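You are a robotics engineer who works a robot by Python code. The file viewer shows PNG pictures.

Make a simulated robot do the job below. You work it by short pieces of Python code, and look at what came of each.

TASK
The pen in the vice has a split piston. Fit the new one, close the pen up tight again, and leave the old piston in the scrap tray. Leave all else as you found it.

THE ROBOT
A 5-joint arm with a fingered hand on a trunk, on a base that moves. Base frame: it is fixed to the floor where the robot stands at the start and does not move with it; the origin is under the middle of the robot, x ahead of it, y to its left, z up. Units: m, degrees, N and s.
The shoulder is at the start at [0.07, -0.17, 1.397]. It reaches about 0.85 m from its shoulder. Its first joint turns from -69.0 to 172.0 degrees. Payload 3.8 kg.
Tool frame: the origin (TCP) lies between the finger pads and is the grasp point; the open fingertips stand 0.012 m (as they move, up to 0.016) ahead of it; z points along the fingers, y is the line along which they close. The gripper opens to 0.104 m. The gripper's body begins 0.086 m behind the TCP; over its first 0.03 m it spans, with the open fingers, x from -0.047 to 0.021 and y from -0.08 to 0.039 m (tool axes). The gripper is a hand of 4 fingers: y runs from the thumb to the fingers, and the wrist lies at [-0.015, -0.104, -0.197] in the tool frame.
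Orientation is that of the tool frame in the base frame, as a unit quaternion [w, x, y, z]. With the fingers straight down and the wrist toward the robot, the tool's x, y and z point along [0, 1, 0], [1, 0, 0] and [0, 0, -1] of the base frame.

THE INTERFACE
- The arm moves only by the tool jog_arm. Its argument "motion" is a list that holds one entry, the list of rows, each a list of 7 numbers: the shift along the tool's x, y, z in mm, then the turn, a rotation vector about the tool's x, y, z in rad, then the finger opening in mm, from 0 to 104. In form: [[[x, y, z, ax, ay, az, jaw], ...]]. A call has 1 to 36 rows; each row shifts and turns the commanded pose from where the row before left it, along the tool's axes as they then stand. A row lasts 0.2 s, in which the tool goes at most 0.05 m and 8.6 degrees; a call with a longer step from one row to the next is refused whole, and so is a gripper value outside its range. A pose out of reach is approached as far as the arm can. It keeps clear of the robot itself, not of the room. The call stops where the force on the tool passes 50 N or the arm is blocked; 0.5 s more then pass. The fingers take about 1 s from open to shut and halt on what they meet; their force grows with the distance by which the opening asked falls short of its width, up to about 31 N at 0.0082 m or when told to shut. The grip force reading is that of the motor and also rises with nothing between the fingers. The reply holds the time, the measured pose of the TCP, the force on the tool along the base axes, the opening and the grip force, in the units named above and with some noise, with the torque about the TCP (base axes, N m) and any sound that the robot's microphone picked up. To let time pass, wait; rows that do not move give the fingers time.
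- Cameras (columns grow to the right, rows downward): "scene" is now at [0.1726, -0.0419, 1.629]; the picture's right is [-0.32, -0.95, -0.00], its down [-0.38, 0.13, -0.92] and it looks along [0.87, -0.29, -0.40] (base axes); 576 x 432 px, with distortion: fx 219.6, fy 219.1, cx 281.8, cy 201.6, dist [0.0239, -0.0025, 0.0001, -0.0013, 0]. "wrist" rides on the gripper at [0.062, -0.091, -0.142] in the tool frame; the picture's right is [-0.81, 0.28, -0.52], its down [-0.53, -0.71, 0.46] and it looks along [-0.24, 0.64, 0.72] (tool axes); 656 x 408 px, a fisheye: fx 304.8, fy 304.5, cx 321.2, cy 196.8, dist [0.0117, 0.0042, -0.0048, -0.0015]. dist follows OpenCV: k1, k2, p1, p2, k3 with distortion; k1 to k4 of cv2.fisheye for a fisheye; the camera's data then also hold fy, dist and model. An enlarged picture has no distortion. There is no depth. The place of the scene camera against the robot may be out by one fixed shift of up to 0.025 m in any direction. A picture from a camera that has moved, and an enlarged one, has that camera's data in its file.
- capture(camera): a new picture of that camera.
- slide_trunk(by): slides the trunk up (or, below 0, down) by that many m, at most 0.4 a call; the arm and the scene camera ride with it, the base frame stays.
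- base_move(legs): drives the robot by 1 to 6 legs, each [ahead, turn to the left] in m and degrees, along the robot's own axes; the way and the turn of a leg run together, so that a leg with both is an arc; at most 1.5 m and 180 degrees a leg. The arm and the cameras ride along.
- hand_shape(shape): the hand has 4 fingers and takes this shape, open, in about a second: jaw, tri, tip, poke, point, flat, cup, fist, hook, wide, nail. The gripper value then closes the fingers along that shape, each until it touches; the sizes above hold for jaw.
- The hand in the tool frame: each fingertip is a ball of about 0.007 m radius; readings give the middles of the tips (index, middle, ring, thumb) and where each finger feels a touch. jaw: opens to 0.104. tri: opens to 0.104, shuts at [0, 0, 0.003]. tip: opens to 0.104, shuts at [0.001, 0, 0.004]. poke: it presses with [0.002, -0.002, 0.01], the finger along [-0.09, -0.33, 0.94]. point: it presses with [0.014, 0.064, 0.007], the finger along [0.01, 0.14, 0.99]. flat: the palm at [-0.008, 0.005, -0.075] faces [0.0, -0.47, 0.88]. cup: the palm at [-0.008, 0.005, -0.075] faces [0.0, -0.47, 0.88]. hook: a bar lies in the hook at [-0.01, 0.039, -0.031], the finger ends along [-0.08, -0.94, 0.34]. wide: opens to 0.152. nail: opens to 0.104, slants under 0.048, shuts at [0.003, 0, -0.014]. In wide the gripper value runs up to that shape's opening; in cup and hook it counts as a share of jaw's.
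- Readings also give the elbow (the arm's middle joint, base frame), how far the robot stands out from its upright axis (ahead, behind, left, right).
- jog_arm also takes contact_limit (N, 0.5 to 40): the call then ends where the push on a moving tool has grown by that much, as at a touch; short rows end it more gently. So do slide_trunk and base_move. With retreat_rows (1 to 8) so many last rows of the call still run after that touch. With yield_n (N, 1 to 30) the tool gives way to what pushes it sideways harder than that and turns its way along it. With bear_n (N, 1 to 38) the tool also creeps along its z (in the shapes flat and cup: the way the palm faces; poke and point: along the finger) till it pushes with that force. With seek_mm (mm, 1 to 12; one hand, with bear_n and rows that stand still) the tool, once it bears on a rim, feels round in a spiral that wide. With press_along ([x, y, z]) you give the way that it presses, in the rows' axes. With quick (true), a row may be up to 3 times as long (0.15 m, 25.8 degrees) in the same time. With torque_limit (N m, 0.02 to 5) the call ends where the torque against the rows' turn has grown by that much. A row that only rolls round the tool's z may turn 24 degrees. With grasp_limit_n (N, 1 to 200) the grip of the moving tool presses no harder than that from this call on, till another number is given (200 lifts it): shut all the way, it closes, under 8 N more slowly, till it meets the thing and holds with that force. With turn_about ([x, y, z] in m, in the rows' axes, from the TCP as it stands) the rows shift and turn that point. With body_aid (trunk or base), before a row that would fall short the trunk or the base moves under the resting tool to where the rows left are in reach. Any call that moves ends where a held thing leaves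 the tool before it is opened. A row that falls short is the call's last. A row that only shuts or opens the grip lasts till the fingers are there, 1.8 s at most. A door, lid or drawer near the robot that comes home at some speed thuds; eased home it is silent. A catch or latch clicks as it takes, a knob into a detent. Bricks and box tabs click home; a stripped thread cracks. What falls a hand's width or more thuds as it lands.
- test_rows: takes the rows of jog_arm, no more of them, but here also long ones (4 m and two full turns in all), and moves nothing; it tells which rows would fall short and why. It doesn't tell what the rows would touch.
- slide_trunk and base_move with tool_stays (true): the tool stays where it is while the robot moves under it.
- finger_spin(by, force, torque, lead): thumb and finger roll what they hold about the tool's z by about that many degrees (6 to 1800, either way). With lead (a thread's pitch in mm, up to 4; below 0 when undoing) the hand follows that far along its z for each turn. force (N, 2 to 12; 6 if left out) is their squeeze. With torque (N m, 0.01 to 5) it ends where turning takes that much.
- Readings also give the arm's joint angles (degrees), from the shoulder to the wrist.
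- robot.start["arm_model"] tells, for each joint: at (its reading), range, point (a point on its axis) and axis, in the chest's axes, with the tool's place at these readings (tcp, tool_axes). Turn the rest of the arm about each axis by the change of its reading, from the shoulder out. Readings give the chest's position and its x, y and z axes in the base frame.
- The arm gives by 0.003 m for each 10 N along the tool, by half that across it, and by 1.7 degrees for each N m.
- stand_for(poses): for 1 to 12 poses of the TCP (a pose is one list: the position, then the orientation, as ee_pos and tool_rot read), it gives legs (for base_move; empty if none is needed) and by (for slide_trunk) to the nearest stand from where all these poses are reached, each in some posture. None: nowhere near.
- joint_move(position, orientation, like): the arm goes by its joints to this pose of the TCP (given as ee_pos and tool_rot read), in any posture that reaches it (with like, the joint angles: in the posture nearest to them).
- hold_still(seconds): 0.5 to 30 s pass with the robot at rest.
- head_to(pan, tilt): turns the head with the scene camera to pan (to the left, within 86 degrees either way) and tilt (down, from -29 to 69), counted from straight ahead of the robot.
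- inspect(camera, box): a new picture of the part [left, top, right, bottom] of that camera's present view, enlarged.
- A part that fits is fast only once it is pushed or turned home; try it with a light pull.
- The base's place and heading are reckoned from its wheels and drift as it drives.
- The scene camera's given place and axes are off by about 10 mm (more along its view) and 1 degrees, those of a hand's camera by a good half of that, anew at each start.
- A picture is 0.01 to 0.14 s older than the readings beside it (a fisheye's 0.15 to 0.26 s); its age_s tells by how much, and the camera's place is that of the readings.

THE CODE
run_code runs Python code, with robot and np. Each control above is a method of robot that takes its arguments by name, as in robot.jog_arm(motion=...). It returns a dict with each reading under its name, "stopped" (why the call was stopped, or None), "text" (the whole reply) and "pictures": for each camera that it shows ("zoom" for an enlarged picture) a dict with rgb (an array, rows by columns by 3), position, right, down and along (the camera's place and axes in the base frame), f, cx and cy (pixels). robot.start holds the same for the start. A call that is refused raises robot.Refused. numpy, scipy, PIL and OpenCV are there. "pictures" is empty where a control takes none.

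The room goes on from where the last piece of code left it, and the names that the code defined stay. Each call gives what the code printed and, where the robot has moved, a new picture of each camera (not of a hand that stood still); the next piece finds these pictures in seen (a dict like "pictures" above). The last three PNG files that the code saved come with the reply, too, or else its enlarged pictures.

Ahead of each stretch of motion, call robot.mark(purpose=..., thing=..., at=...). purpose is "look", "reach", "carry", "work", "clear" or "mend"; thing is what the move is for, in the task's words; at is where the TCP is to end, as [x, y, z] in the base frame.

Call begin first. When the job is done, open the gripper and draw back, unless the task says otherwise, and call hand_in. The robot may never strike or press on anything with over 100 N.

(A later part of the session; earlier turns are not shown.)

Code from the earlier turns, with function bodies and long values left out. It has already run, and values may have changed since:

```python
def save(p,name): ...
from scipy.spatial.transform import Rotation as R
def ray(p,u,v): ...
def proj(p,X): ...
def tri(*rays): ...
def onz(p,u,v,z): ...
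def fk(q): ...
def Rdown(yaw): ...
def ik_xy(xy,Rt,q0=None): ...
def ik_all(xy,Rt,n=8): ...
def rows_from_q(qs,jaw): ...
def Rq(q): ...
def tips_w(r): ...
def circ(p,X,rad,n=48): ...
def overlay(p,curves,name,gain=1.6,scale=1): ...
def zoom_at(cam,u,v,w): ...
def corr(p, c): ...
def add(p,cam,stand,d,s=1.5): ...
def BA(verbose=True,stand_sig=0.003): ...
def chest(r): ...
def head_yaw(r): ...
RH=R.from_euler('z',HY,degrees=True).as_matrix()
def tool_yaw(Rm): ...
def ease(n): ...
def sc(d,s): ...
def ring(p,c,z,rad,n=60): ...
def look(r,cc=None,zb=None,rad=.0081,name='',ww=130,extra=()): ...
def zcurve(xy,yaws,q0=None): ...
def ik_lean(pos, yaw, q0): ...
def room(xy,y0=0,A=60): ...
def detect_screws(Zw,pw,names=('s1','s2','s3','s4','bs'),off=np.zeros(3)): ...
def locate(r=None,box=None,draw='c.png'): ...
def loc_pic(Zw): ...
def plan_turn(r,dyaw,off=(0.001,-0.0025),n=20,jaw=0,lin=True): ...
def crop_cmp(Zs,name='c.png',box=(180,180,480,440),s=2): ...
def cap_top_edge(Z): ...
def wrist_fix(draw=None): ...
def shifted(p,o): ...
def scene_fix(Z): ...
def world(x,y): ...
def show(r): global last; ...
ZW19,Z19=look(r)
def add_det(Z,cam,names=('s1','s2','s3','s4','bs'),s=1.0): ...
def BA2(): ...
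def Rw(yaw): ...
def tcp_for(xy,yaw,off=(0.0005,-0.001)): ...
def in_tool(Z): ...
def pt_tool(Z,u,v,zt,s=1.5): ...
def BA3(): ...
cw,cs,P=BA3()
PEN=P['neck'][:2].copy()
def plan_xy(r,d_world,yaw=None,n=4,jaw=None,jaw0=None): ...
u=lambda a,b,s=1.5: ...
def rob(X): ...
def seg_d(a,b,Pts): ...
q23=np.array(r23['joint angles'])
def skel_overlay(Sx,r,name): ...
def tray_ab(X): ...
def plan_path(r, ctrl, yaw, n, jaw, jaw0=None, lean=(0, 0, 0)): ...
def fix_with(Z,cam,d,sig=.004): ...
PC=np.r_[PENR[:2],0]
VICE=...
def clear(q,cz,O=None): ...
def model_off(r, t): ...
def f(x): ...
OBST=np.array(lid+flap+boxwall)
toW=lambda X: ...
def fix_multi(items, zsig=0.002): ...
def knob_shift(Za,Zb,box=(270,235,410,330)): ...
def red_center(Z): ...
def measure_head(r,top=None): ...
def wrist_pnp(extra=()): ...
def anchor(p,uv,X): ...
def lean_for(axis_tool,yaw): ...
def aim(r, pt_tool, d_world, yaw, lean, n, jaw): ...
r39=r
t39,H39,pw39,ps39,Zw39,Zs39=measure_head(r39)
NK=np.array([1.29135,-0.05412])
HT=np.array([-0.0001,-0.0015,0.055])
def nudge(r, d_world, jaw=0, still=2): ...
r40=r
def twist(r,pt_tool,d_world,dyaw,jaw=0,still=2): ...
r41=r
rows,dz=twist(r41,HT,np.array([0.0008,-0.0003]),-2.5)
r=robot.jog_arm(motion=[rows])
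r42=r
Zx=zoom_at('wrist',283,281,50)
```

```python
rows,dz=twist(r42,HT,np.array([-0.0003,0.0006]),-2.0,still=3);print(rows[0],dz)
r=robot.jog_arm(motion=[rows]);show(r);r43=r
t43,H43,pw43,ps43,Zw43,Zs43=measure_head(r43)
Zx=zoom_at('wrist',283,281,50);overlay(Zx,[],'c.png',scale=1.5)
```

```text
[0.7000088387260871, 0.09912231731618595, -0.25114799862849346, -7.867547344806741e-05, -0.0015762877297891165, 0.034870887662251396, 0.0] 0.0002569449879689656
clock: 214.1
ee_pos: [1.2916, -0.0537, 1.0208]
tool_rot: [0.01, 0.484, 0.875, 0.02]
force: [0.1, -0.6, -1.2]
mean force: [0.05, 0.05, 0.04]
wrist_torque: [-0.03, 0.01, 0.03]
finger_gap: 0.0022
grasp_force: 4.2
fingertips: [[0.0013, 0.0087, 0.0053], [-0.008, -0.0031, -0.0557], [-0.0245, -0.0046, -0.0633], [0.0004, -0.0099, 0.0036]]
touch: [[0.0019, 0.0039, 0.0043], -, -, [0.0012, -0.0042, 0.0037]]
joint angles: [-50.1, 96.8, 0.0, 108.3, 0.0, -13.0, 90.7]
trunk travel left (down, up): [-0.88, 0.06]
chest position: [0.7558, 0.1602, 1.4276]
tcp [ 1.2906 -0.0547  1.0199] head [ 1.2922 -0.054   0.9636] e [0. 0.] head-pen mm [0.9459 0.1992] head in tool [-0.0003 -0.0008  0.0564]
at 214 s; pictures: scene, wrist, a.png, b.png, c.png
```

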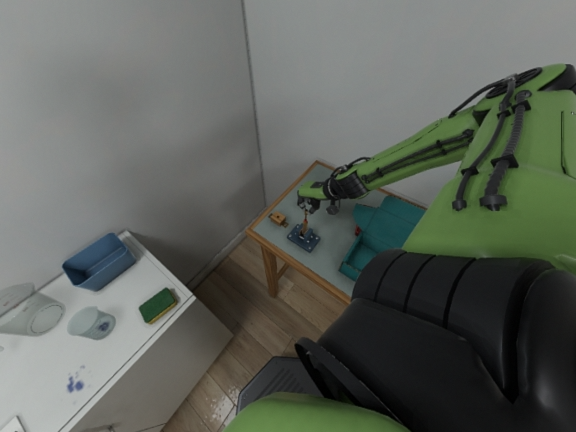

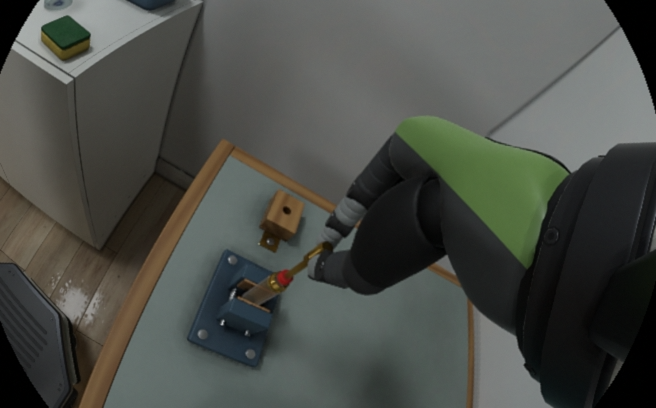

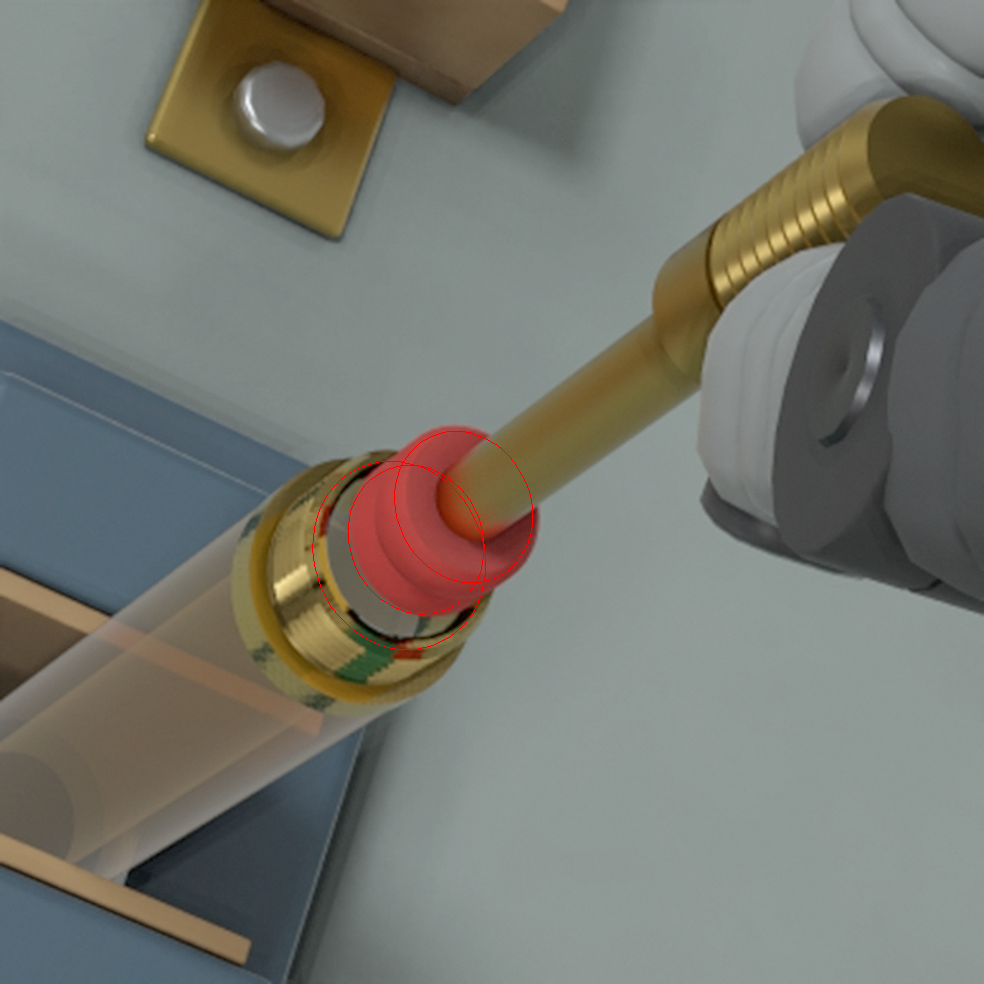

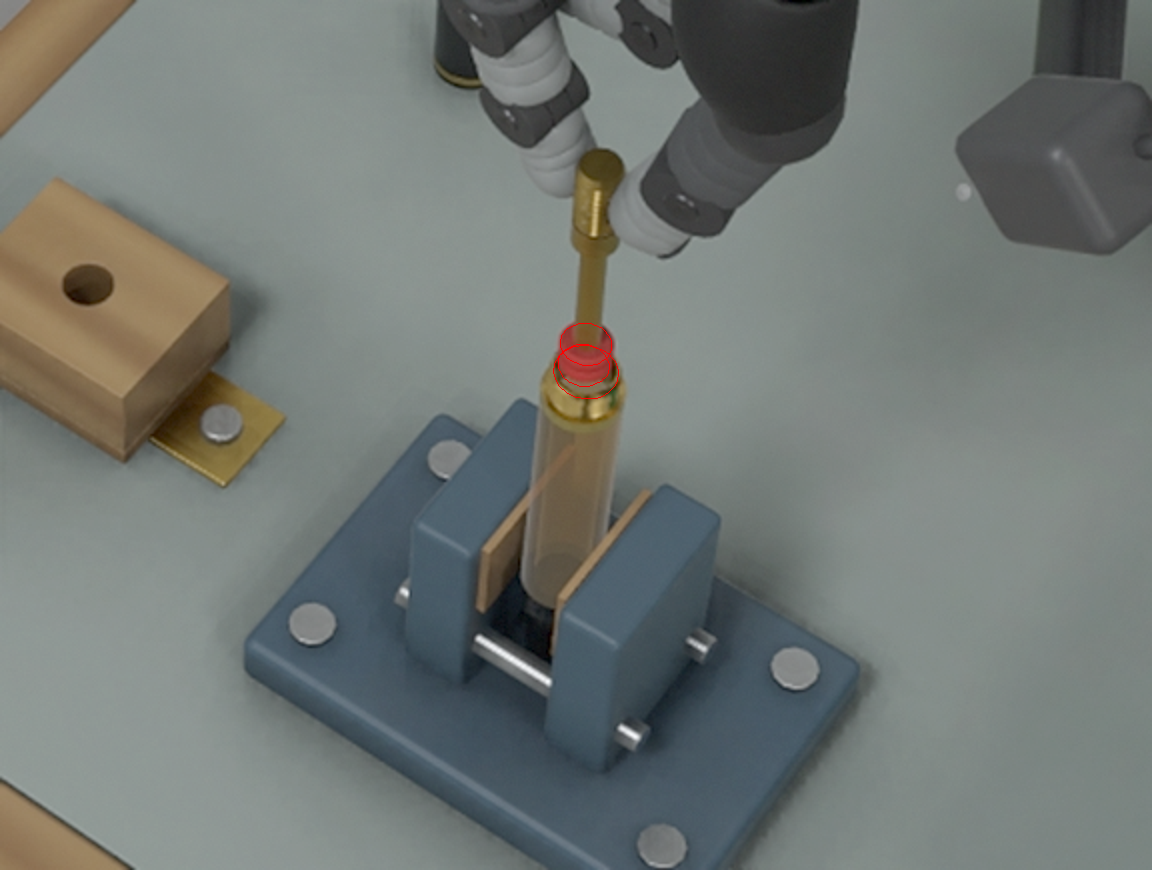

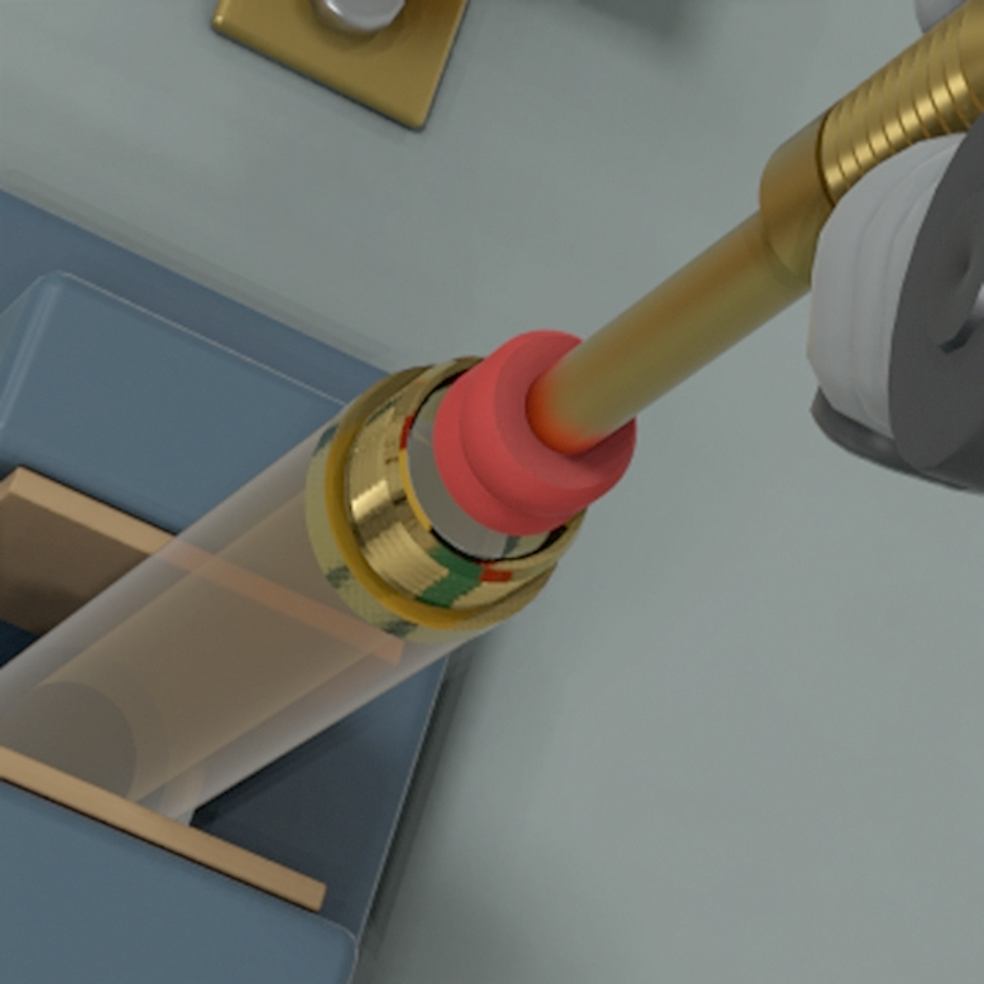

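```python
r=robot.slide_trunk(by=-0.012,contact_limit=1.5);show(r);r44=r
ZW44,Z44=look(r,ww=130)
```

```text
clock: 215.4
ee_pos: [1.2927, -0.0537, 1.009]
tool_rot: [0.01, 0.484, 0.875, 0.02]
force: [0.2, -0.1, -0.1]
wrist_torque: [-0.01, 0.0, -0.01]
finger_gap: 0.0022
grasp_force: 3.7
fingertips: [[0.0013, 0.0087, 0.0053], [-0.008, -0.0031, -0.0557], [-0.0245, -0.0046, -0.0633], [0.0004, -0.0099, 0.0036]]
touch: [[0.002, 0.0041, 0.0034], -, -, [0.0008, -0.0036, 0.0037]]
joint angles: [-50.1, 96.7, 0.0, 108.3, 0.0, -13.0, 90.7]
trunk travel left (down, up): [-0.868, 0.072]
chest position: [0.755, 0.1605, 1.4157]
at 215 s; pictures: scene, wrist, a.png, b.png
```

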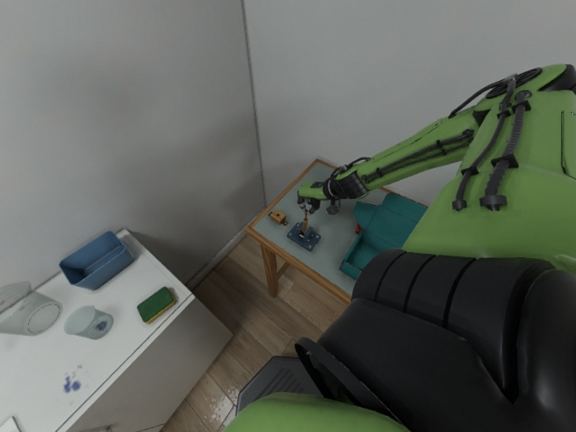

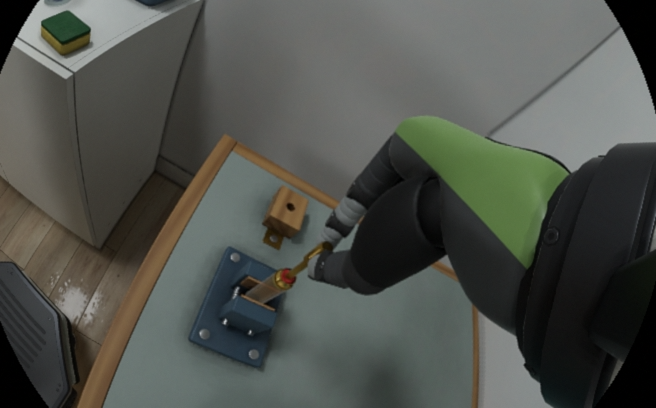

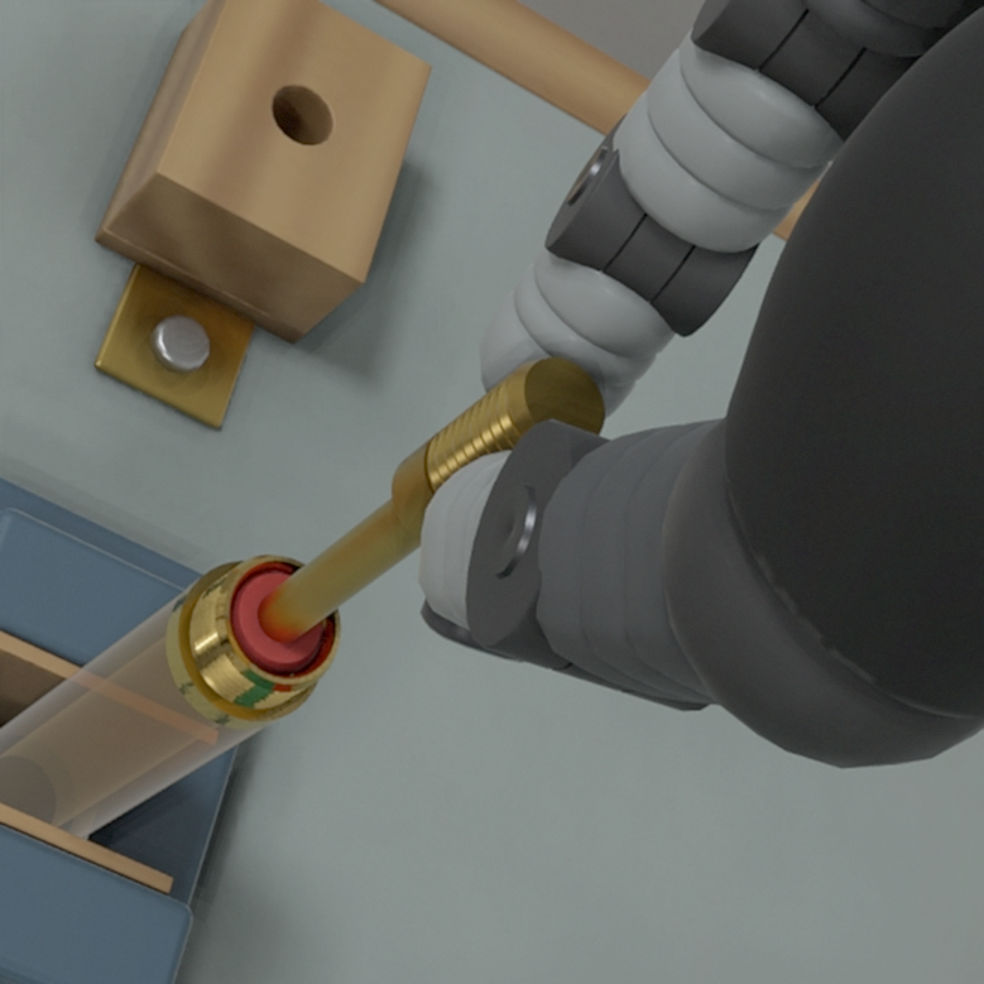

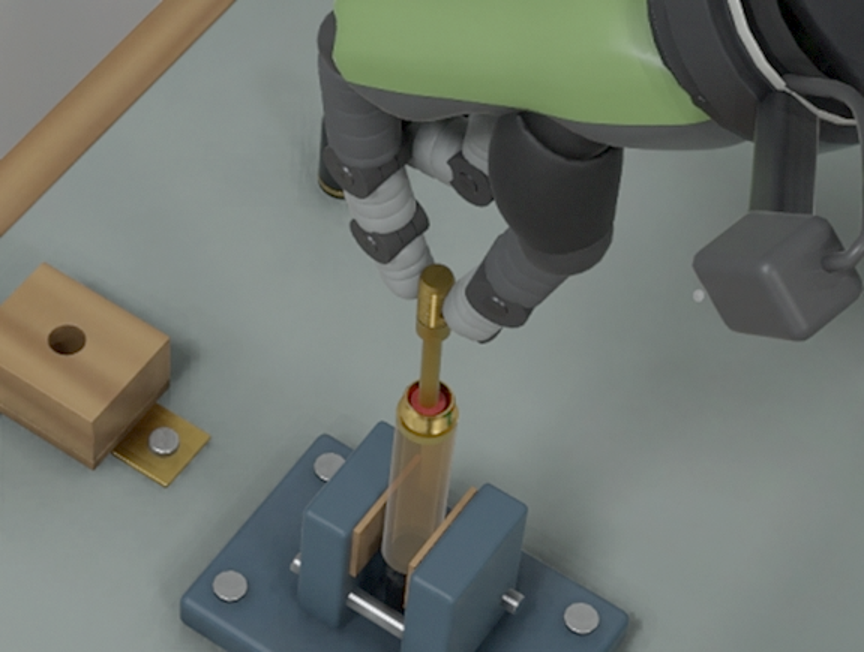

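```python
r=robot.slide_trunk(by=-0.034,contact_limit=2.0);show(r);r45=r
r=robot.hold_still(seconds=0.5);print(r['text'].split('\n')[3:5])
ZW45,Z45=look(r,ww=130)
t45,o45=wrist_fix();print(t45)
```

```text
clock: 218.2
ee_pos: [1.2929, -0.0558, 0.9755]
tool_rot: [0.009, 0.484, 0.875, 0.021]
force: [-0.2, -0.6, -1.5]
wrist_torque: [-0.01, -0.01, -0.02]
finger_gap: 0.0026
grasp_force: 3.6
fingertips: [[0.0005, 0.0087, 0.0038], [-0.008, -0.0031, -0.0557], [-0.0245, -0.0046, -0.0633], [0.0003, -0.0104, 0.0036]]
touch: [[0.0026, 0.0047, 0.0045], -, -, [0.0024, -0.004, 0.0028]]
joint angles: [-50.1, 96.6, 0.0, 108.1, 0.0, -12.9, 90.6]
trunk travel left (down, up): [-0.836, 0.104]
chest position: [0.7563, 0.1601, 1.3841]
heard: snap
stopped: the force on the tool changed by as much as was asked; the commanded pose is now the measured one
['force: [0.7, -1.3, -1.3]', 'mean force: [0.44, -0.67, -1.66]']
[ 1.2914 -0.0553  0.9757]
at 219 s; pictures: scene, wrist, a.png, b.png
```

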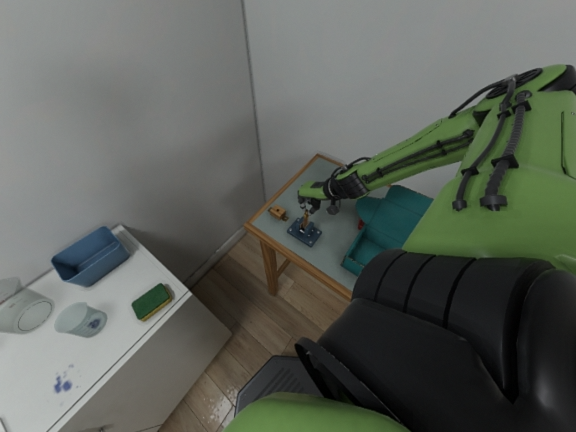

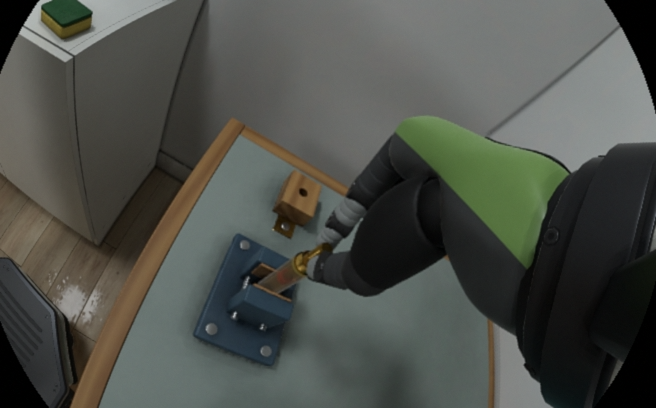

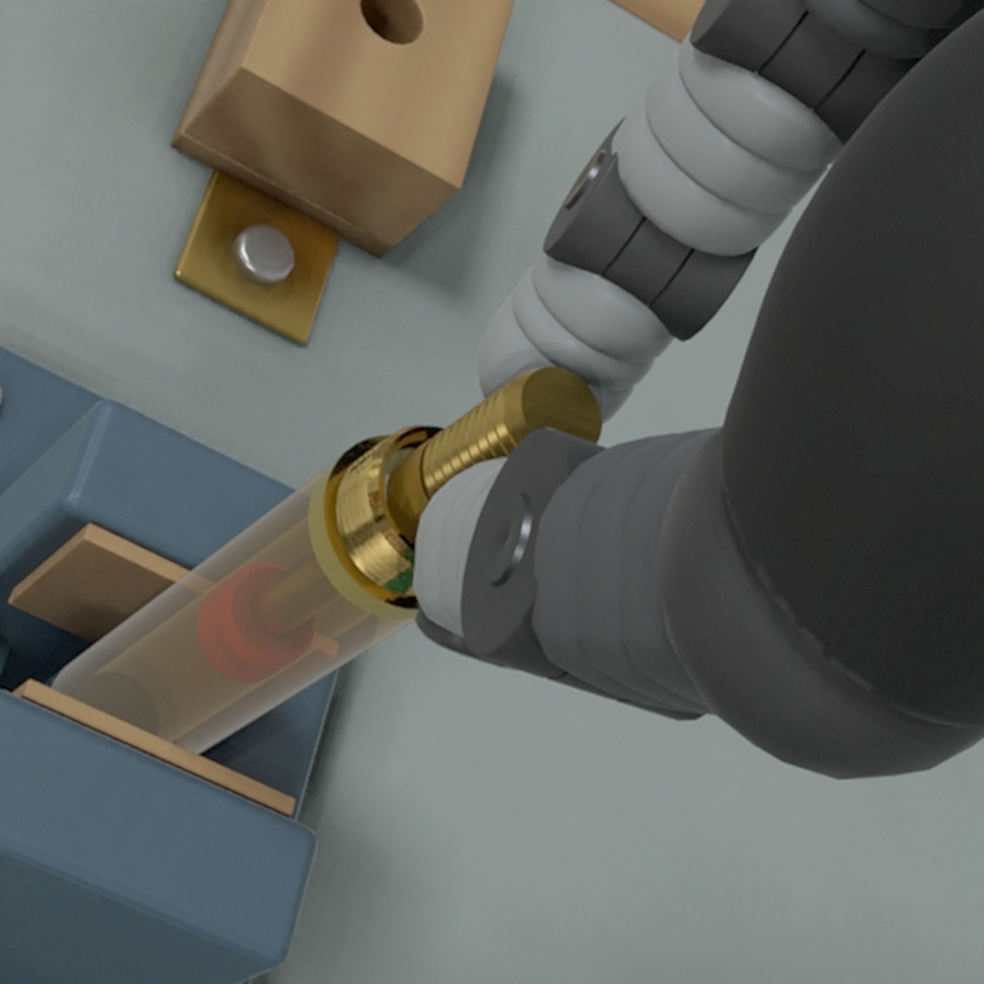

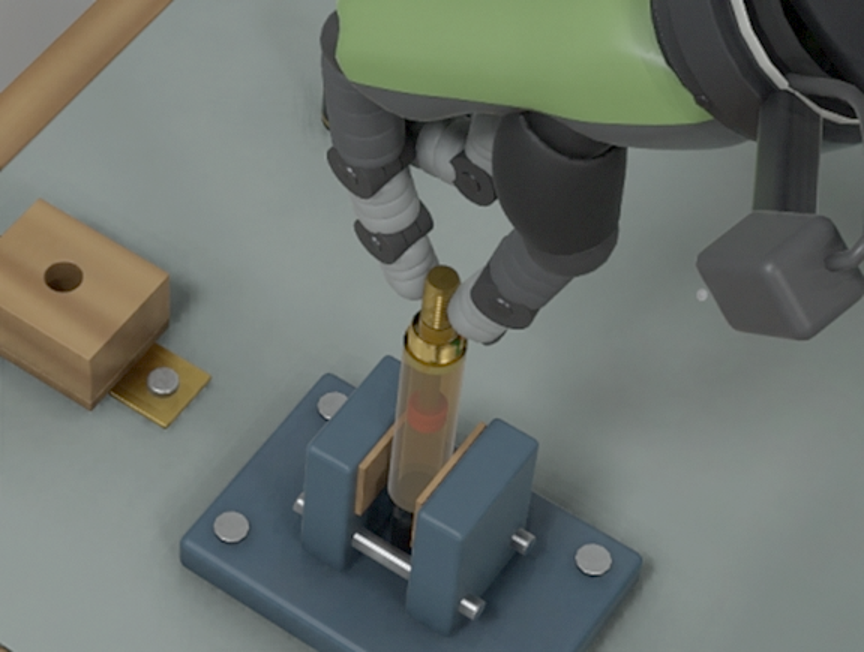

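```python
VICE=np.r_[VICE,[PC+[0,0,z] for z in(.97,.98)]];ALL=np.r_[OBST,VICE]
CAP=np.array([1.4570,-0.0968]);YC=0
tgtC=tcp_for(CAP,YC,(0.0003,-0.0008))
qC,zC,e=ik_xy(rob(np.r_[tgtC,0])[:2],Rdown(YC),q23);print({k:round(float(v),3) for k,v in clear(qC,0.864-zC).items()})
robot.mark(purpose='clear',thing='new piston in the pen',at=[PEN[0],PEN[1],1.005])
r=robot.jog_arm(motion=[[[0,0,0,0,0,0,j] for j in (10,17,26)]]);print(r['stopped'],r['force'])
ZW46=zoom_at('wrist',318,256,130);overlay(ZW46,[],'c.png',scale=1.5)
r=robot.slide_trunk(by=0.03);r46=r
robot.mark(purpose='reach',thing='end cap of the pen',at=[*tgtC,0.864])
rows,qs,dz=plan_xy(r,tgtC-t45[:2],yaw=YC,n=9,jaw=32,jaw0=26)
r=robot.jog_arm(motion=[rows]);print(r['ee_pos'],r['stopped'])
r=robot.slide_trunk(by=0.90-r['ee_pos'][2]);show(r);r47=r
ZW47,Z47=look(r,ww=150)
```

```text
{'upper': 0.084, 'fore': 0.057, 'wrist': 0.078, 'palm': 0.106, 'cam': 0.043, 'index': 0.143, 'thumb': 0.091, 'curl': 0.142}
None [0.1, 0.2, 0.4]
[1.4593, -0.0961, 1.116] None
clock: 231.4
ee_pos: [1.4586, -0.0952, 0.8997]
tool_rot: [0.0, 0.544, 0.839, -0.002]
force: [0.0, -0.4, 0.4]
wrist_torque: [0.0, 0.02, 0.01]
finger_gap: 0.0279
grasp_force: 0.1
fingertips: [[0.0005, 0.023, 0.0043], [-0.0082, -0.0033, -0.0472], [-0.0252, -0.0069, -0.056], [-0.0005, -0.0236, 0.003]]
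joint angles: [-53.3, 122.2, 0.0, 77.0, 0.0, 12.8, 122.2]
trunk travel left (down, up): [-0.65, 0.29]
chest position: [0.7549, 0.1609, 1.1999]
at 231 s; pictures: scene, wrist, c.png, a.png, b.png
```

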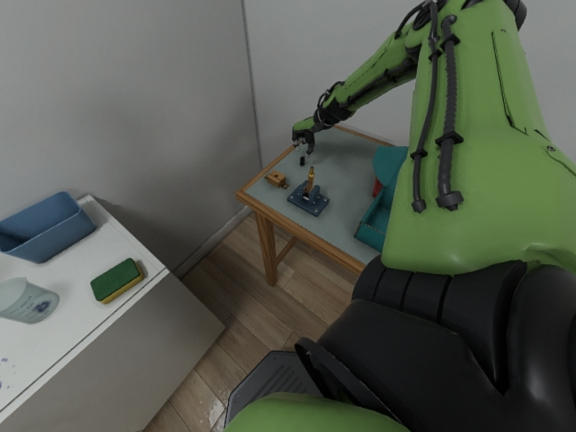

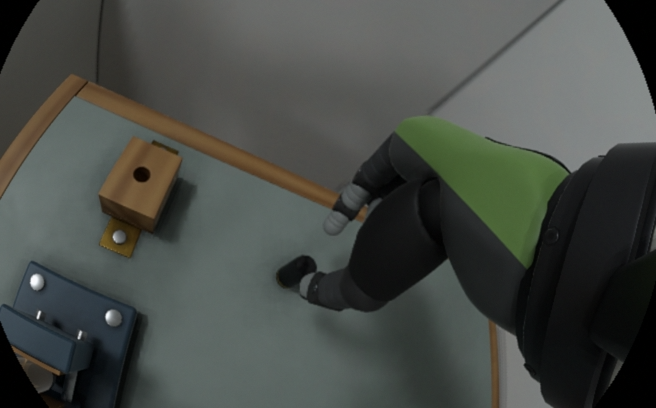

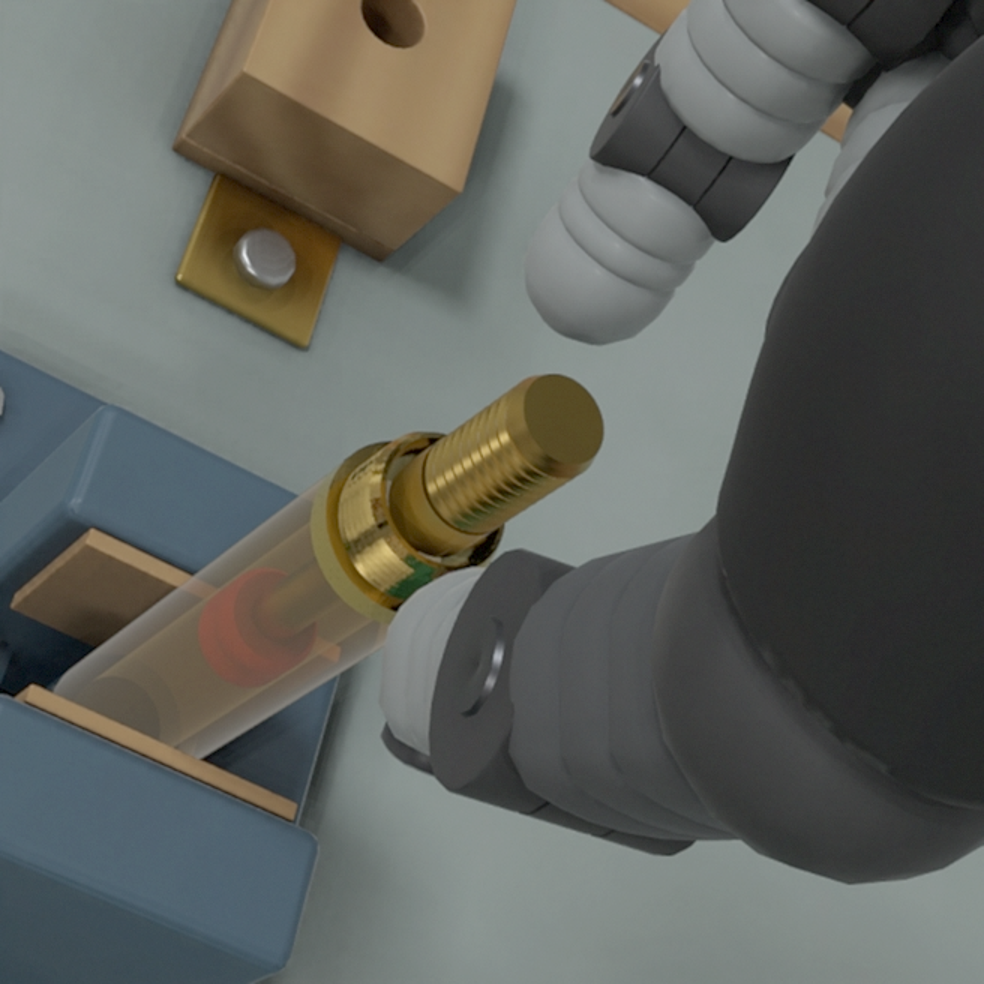

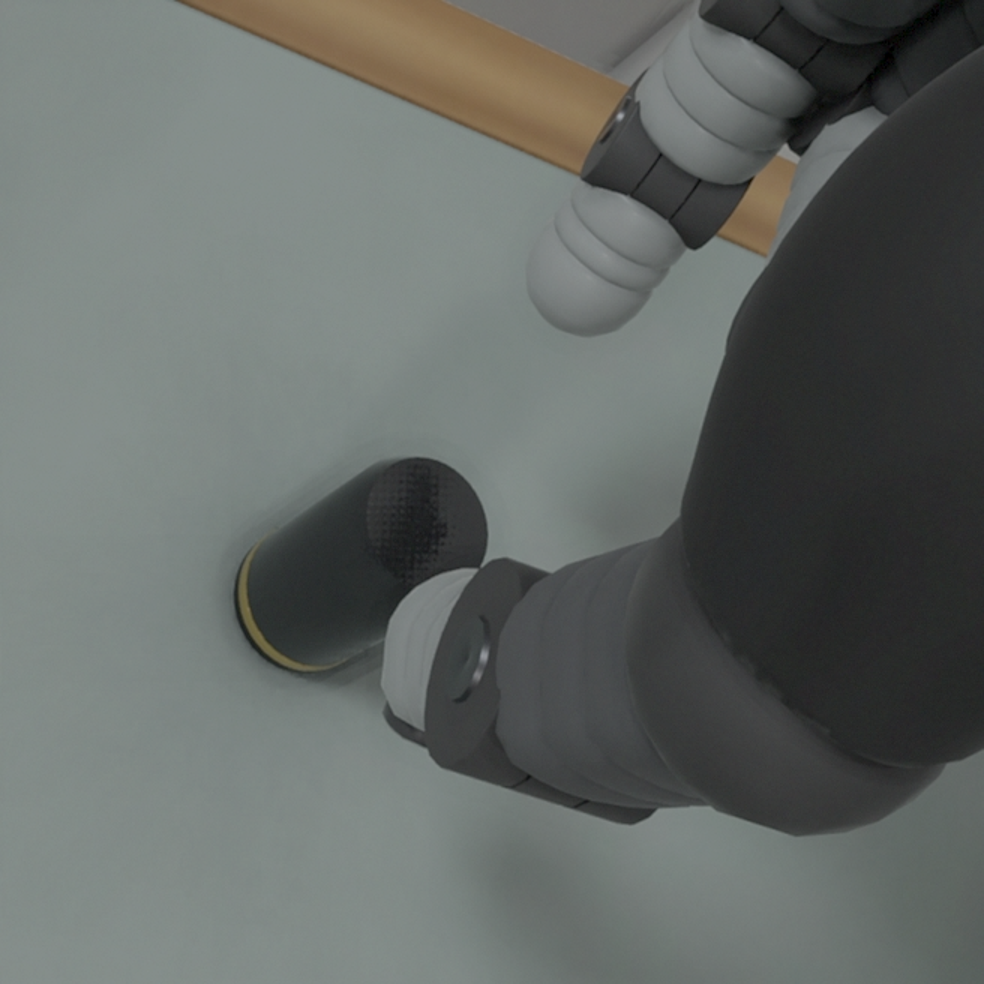

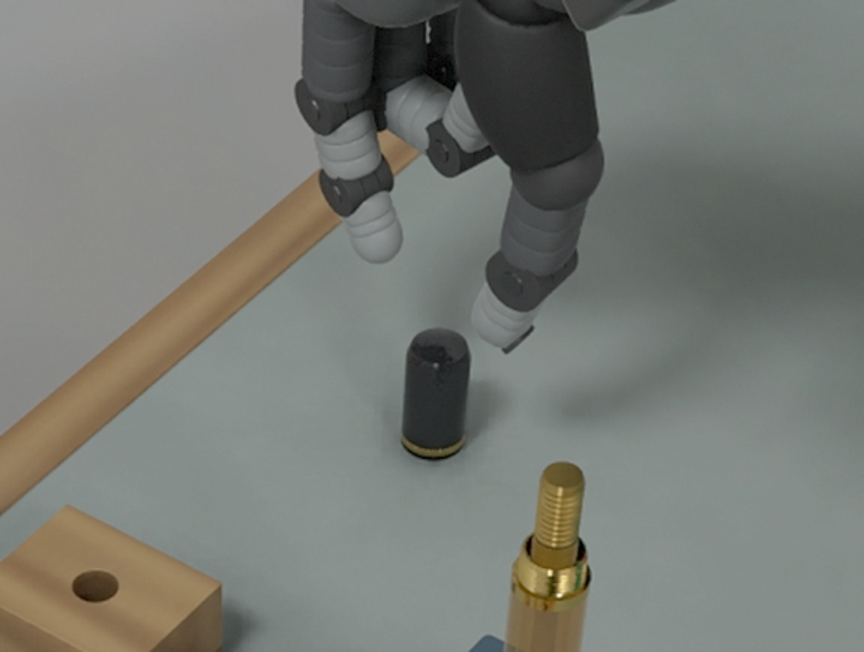

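```python
ZV47=robot.inspect(camera='wrist',box=[20,215,150,345])['pictures']['zoom'];d=detect_screws(ZV47,corr(ZV47,cw));print(d)
t47,o47,e=fix_multi([(ZV47,d)]);print(t47,o47,e)
pw=shifted(corr(ZW47,cw),o47);_,os_,dd=scene_fix(zoom_at('scene',300,188,70));ps=shifted(corr(Z47,cs),os_)
X,e=tri(ray(pw,*u(427,523)),ray(ps,*u(438,346)));Rt=Rq(r47['tool_rot']);print('cap top',X,e,Rt.T@(X-t47))
for z in (0.875,0.876): print(z,Rt.T@(onz(pw,*u(427,523),z)-t47),onz(ps,*u(438,346),z))
def on_axis(p,uv,xy):
    o,d=ray(p,*uv);s=((np.array(xy)-o[:2])@d[:2])/(d[:2]@d[:2]);return (o+s*d)[2]
_,os19,_=scene_fix(Z19)
print('new: knob top above neck',on_axis(ps,u(563,474),PEN)-on_axis(ps,u(553,553),PEN),' old:',on_axis(corr(Z19,cs),u(581,376),PEN)-on_axis(corr(Z19,cs),u(571,455),PEN))
overlay(ZW47,[ring(pw,X,X[2],.0073),ring(pw,X,X[2]-.0325,.0081)],'a.png',scale=1.5)
CAPX=X
```

```text
{'s1': array([204.5998, 301.6009]), 's4': array([516.1683, 353.8836]), 'bs': array([564.652 , 147.2485])}
[ 1.4577 -0.0955  0.9003] [ 0.0002 -0.      0.0005] [-0.3 -0.6 -0.9 -0.3  1.6  1.3  0.2]
cap top [ 1.46   -0.0976  0.8725] [7.592188405170881e-05, 7.592188405177851e-05] [-0.0028  0.0013  0.0277]
0.875 [-0.0018  0.      0.0253] [ 1.4572 -0.0964  0.875 ]
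0.876 [-0.0015 -0.0005  0.0243] [ 1.456 -0.096  0.876]
new: knob top above neck 0.0214235114629997  old: 0.020978457224237523
at 231 s; pictures: a.png
```

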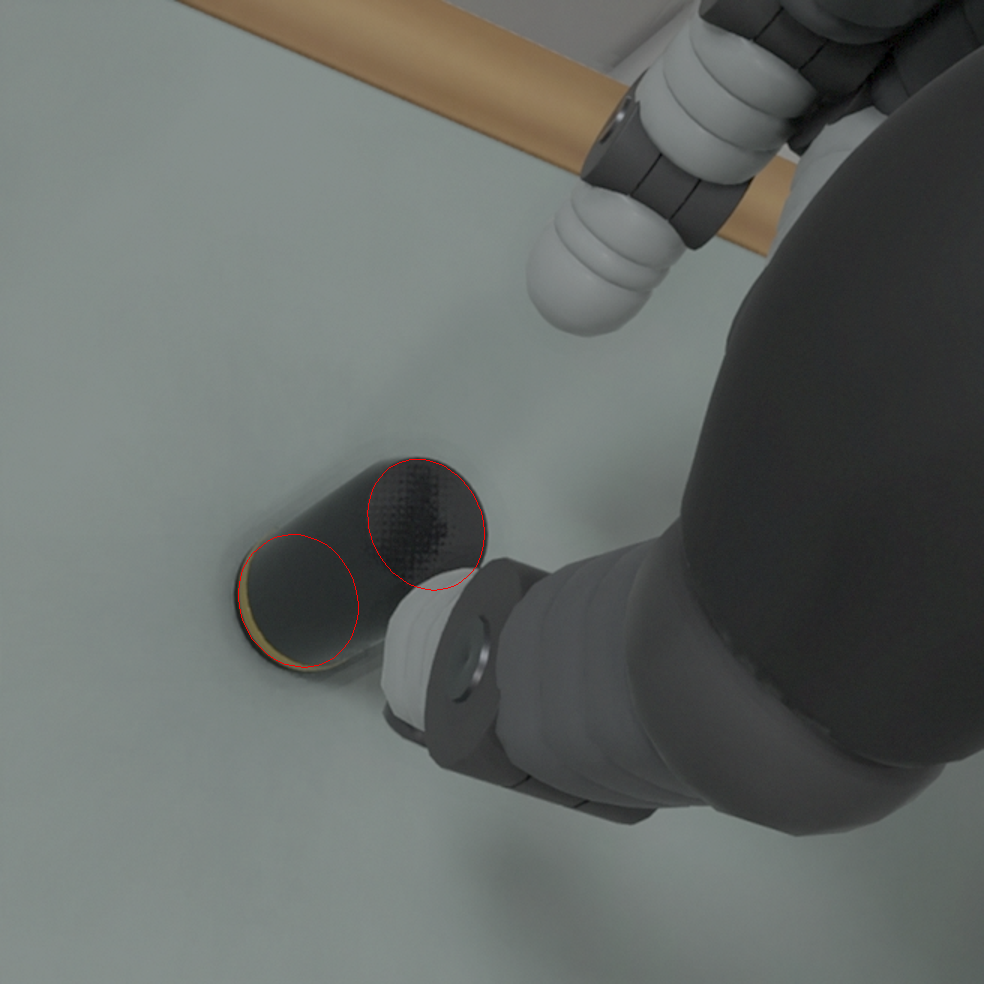

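```python
r=robot.slide_trunk(by=0.865-t47[2],contact_limit=2.5);print(r['ee_pos'],r['stopped']);r48=r
ZW48=zoom_at('wrist',318,256,130);overlay(ZW48,[],'c.png',scale=1.5)
if r['stopped'] is None:
    r=robot.jog_arm(motion=[[[0,0,0,0,0,0,0],[0,0,0,0,0,0,0],[0,0,0,0,0,0,0]]],grasp_limit_n=5);show(r);r49=r
    ZW49,Z49=look(r,ww=130)
```

```text
[1.4601, -0.0957, 0.8646] None
clock: 235.8
ee_pos: [1.4597, -0.0958, 0.8644]
tool_rot: [0.0, 0.544, 0.839, -0.001]
force: [-0.1, 0.5, -0.2]
mean force: [0.04, -0.06, -0.03]
wrist_torque: [0.01, 0.0, 0.03]
finger_gap: 0.0081
grasp_force: 4.9
fingertips: [[0.0016, 0.0109, 0.0057], [-0.0076, -0.0031, -0.0548], [-0.0252, -0.008, -0.0636], [0.0003, -0.016, 0.0031]]
touch: [[-0.0014, 0.0079, 0.0053], -, -, [-0.001, -0.0097, 0.0037]]
joint angles: [-53.2, 122.2, 0.0, 76.9, 0.0, 13.0, 122.1]
trunk travel left (down, up): [-0.615, 0.325]
chest position: [0.7555, 0.1605, 1.1645]
at 236 s; pictures: scene, wrist, c.png, a.png, b.png
```

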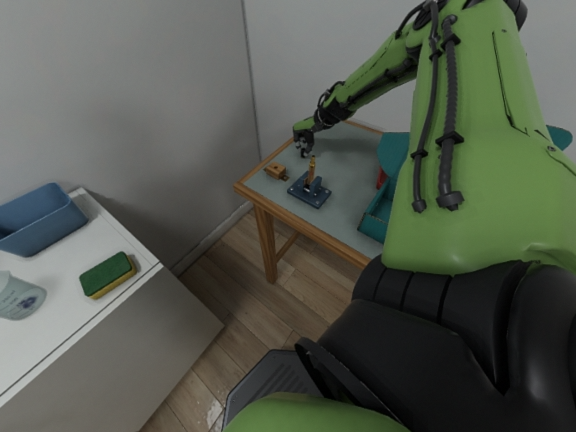

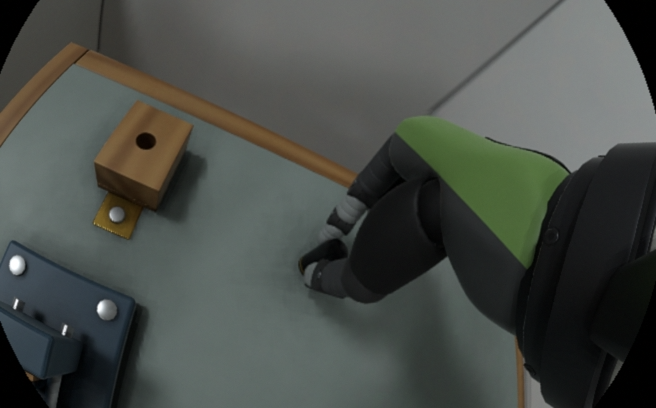

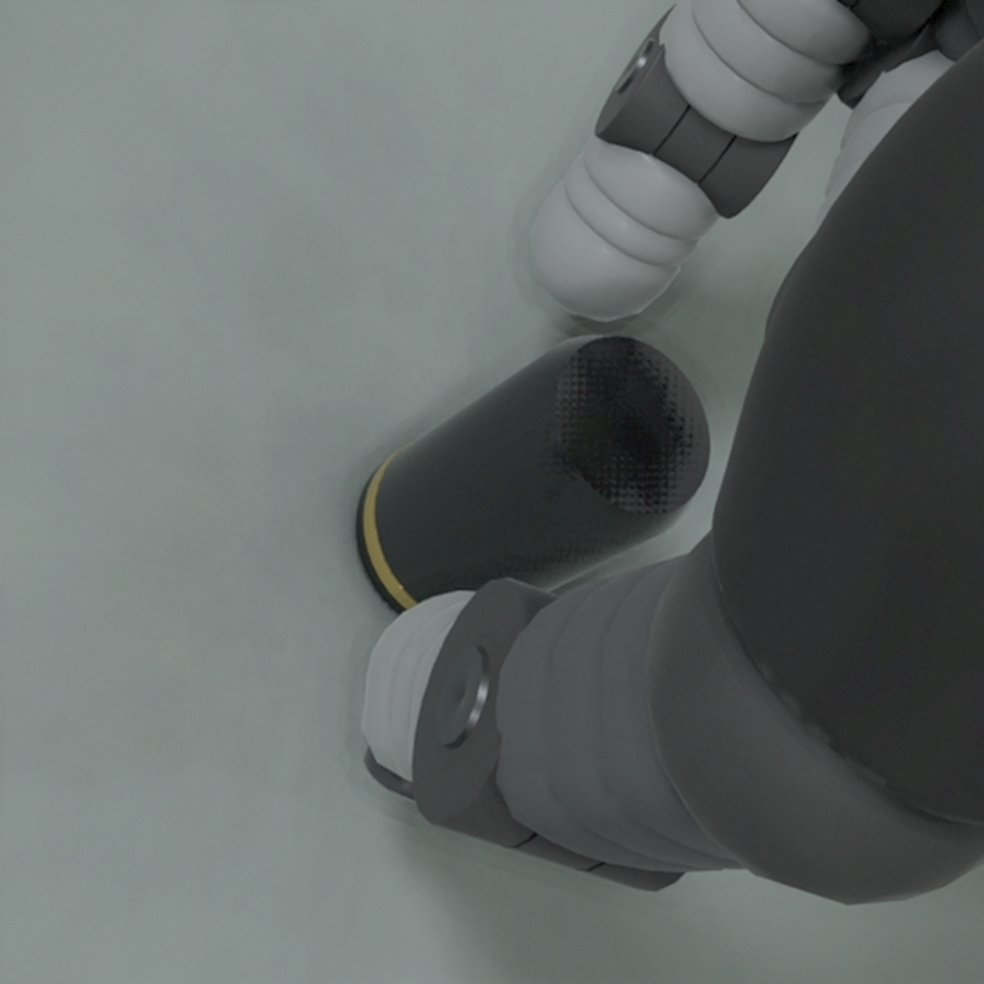

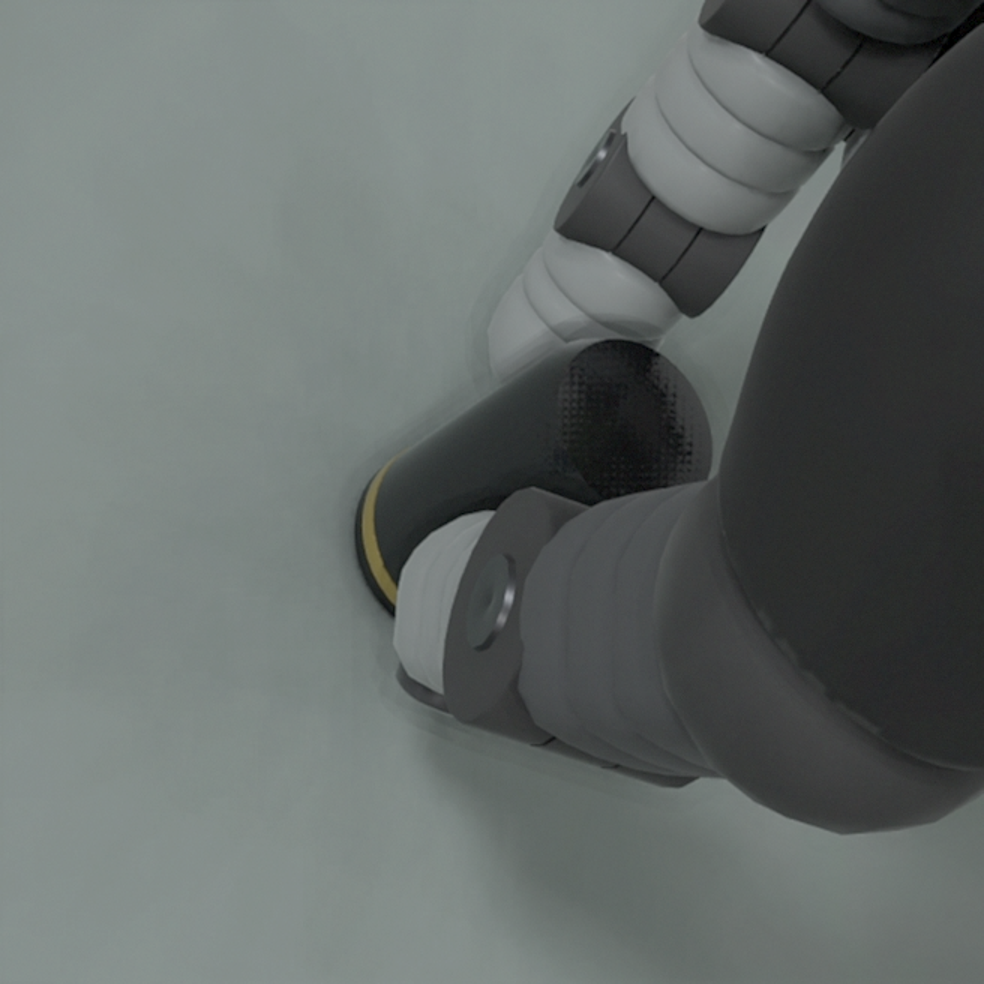

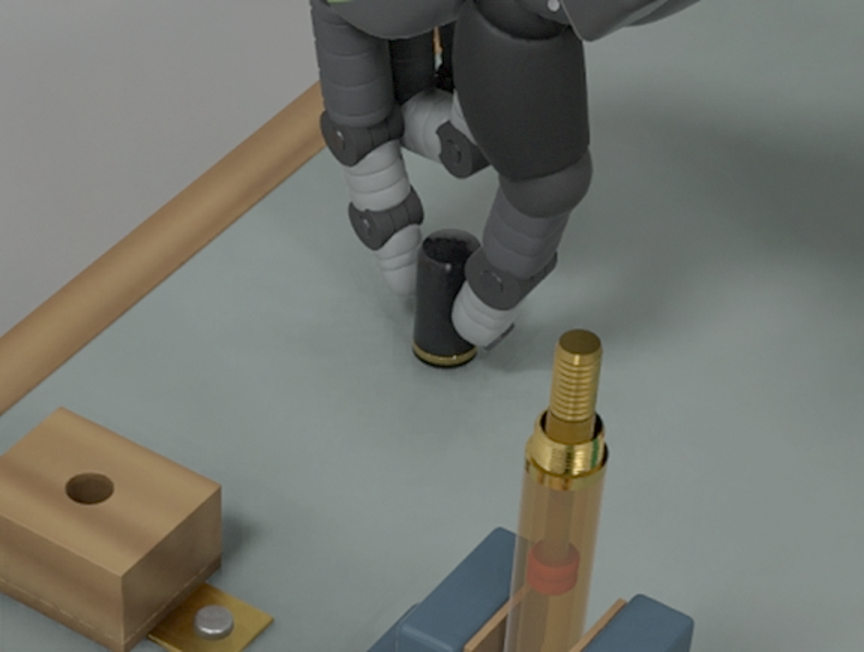

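```python
Rt=Rq(r49['tool_rot'])
rows,qs,dz=plan_xy(r49,(Rt@np.array([-0.0025,-0.0004,0]))[:2],yaw=YC-2,n=1,jaw=23,jaw0=23);print(rows,dz)
r=robot.jog_arm(motion=[[[0,0,0,0,0,0,16],[0,0,0,0,0,0,23]]+rows+[[0,0,0,0,0,0,23]]])
ZW50=zoom_at('wrist',318,256,130);overlay(ZW50,[],'c.png',scale=1.5);print(r['ee_pos'])
r=robot.jog_arm(motion=[[[0,0,0,0,0,0,0],[0,0,0,0,0,0,0],[0,0,0,0,0,0,0]]],grasp_limit_n=5);show(r);r51=r
ZW51,Z51=look(r,ww=130)
```

```text
[[-2.4898939796552364, -0.3923529486905442, 4.013205906488227, -0.002429155008812578, 0.0024727665737064443, 0.03551406361708688, 23.0]] -0.004006163341689073
[1.4604, -0.0977, 0.861]
clock: 239.2
ee_pos: [1.4603, -0.0975, 0.861]
tool_rot: [-0.002, 0.557, 0.83, 0.003]
force: [0.1, -0.1, 0.4]
mean force: [0.06, 0.05, 0.1]
wrist_torque: [-0.02, -0.02, -0.02]
finger_gap: 0.0106
grasp_force: 5.8
fingertips: [[0.0001, 0.014, 0.0039], [-0.008, -0.0024, -0.0556], [-0.0255, -0.0054, -0.063], [-0.0001, -0.0138, 0.0023]]
touch: [[0.0008, 0.0085, 0.0038], -, -, [-0.0001, -0.0078, 0.0027]]
joint angles: [-53.3, 122.0, 0.0, 77.1, 0.0, 12.0, 123.6]
trunk travel left (down, up): [-0.615, 0.325]
chest position: [0.7555, 0.1609, 1.1611]
at 239 s; pictures: scene, wrist, c.png, a.png, b.png
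```

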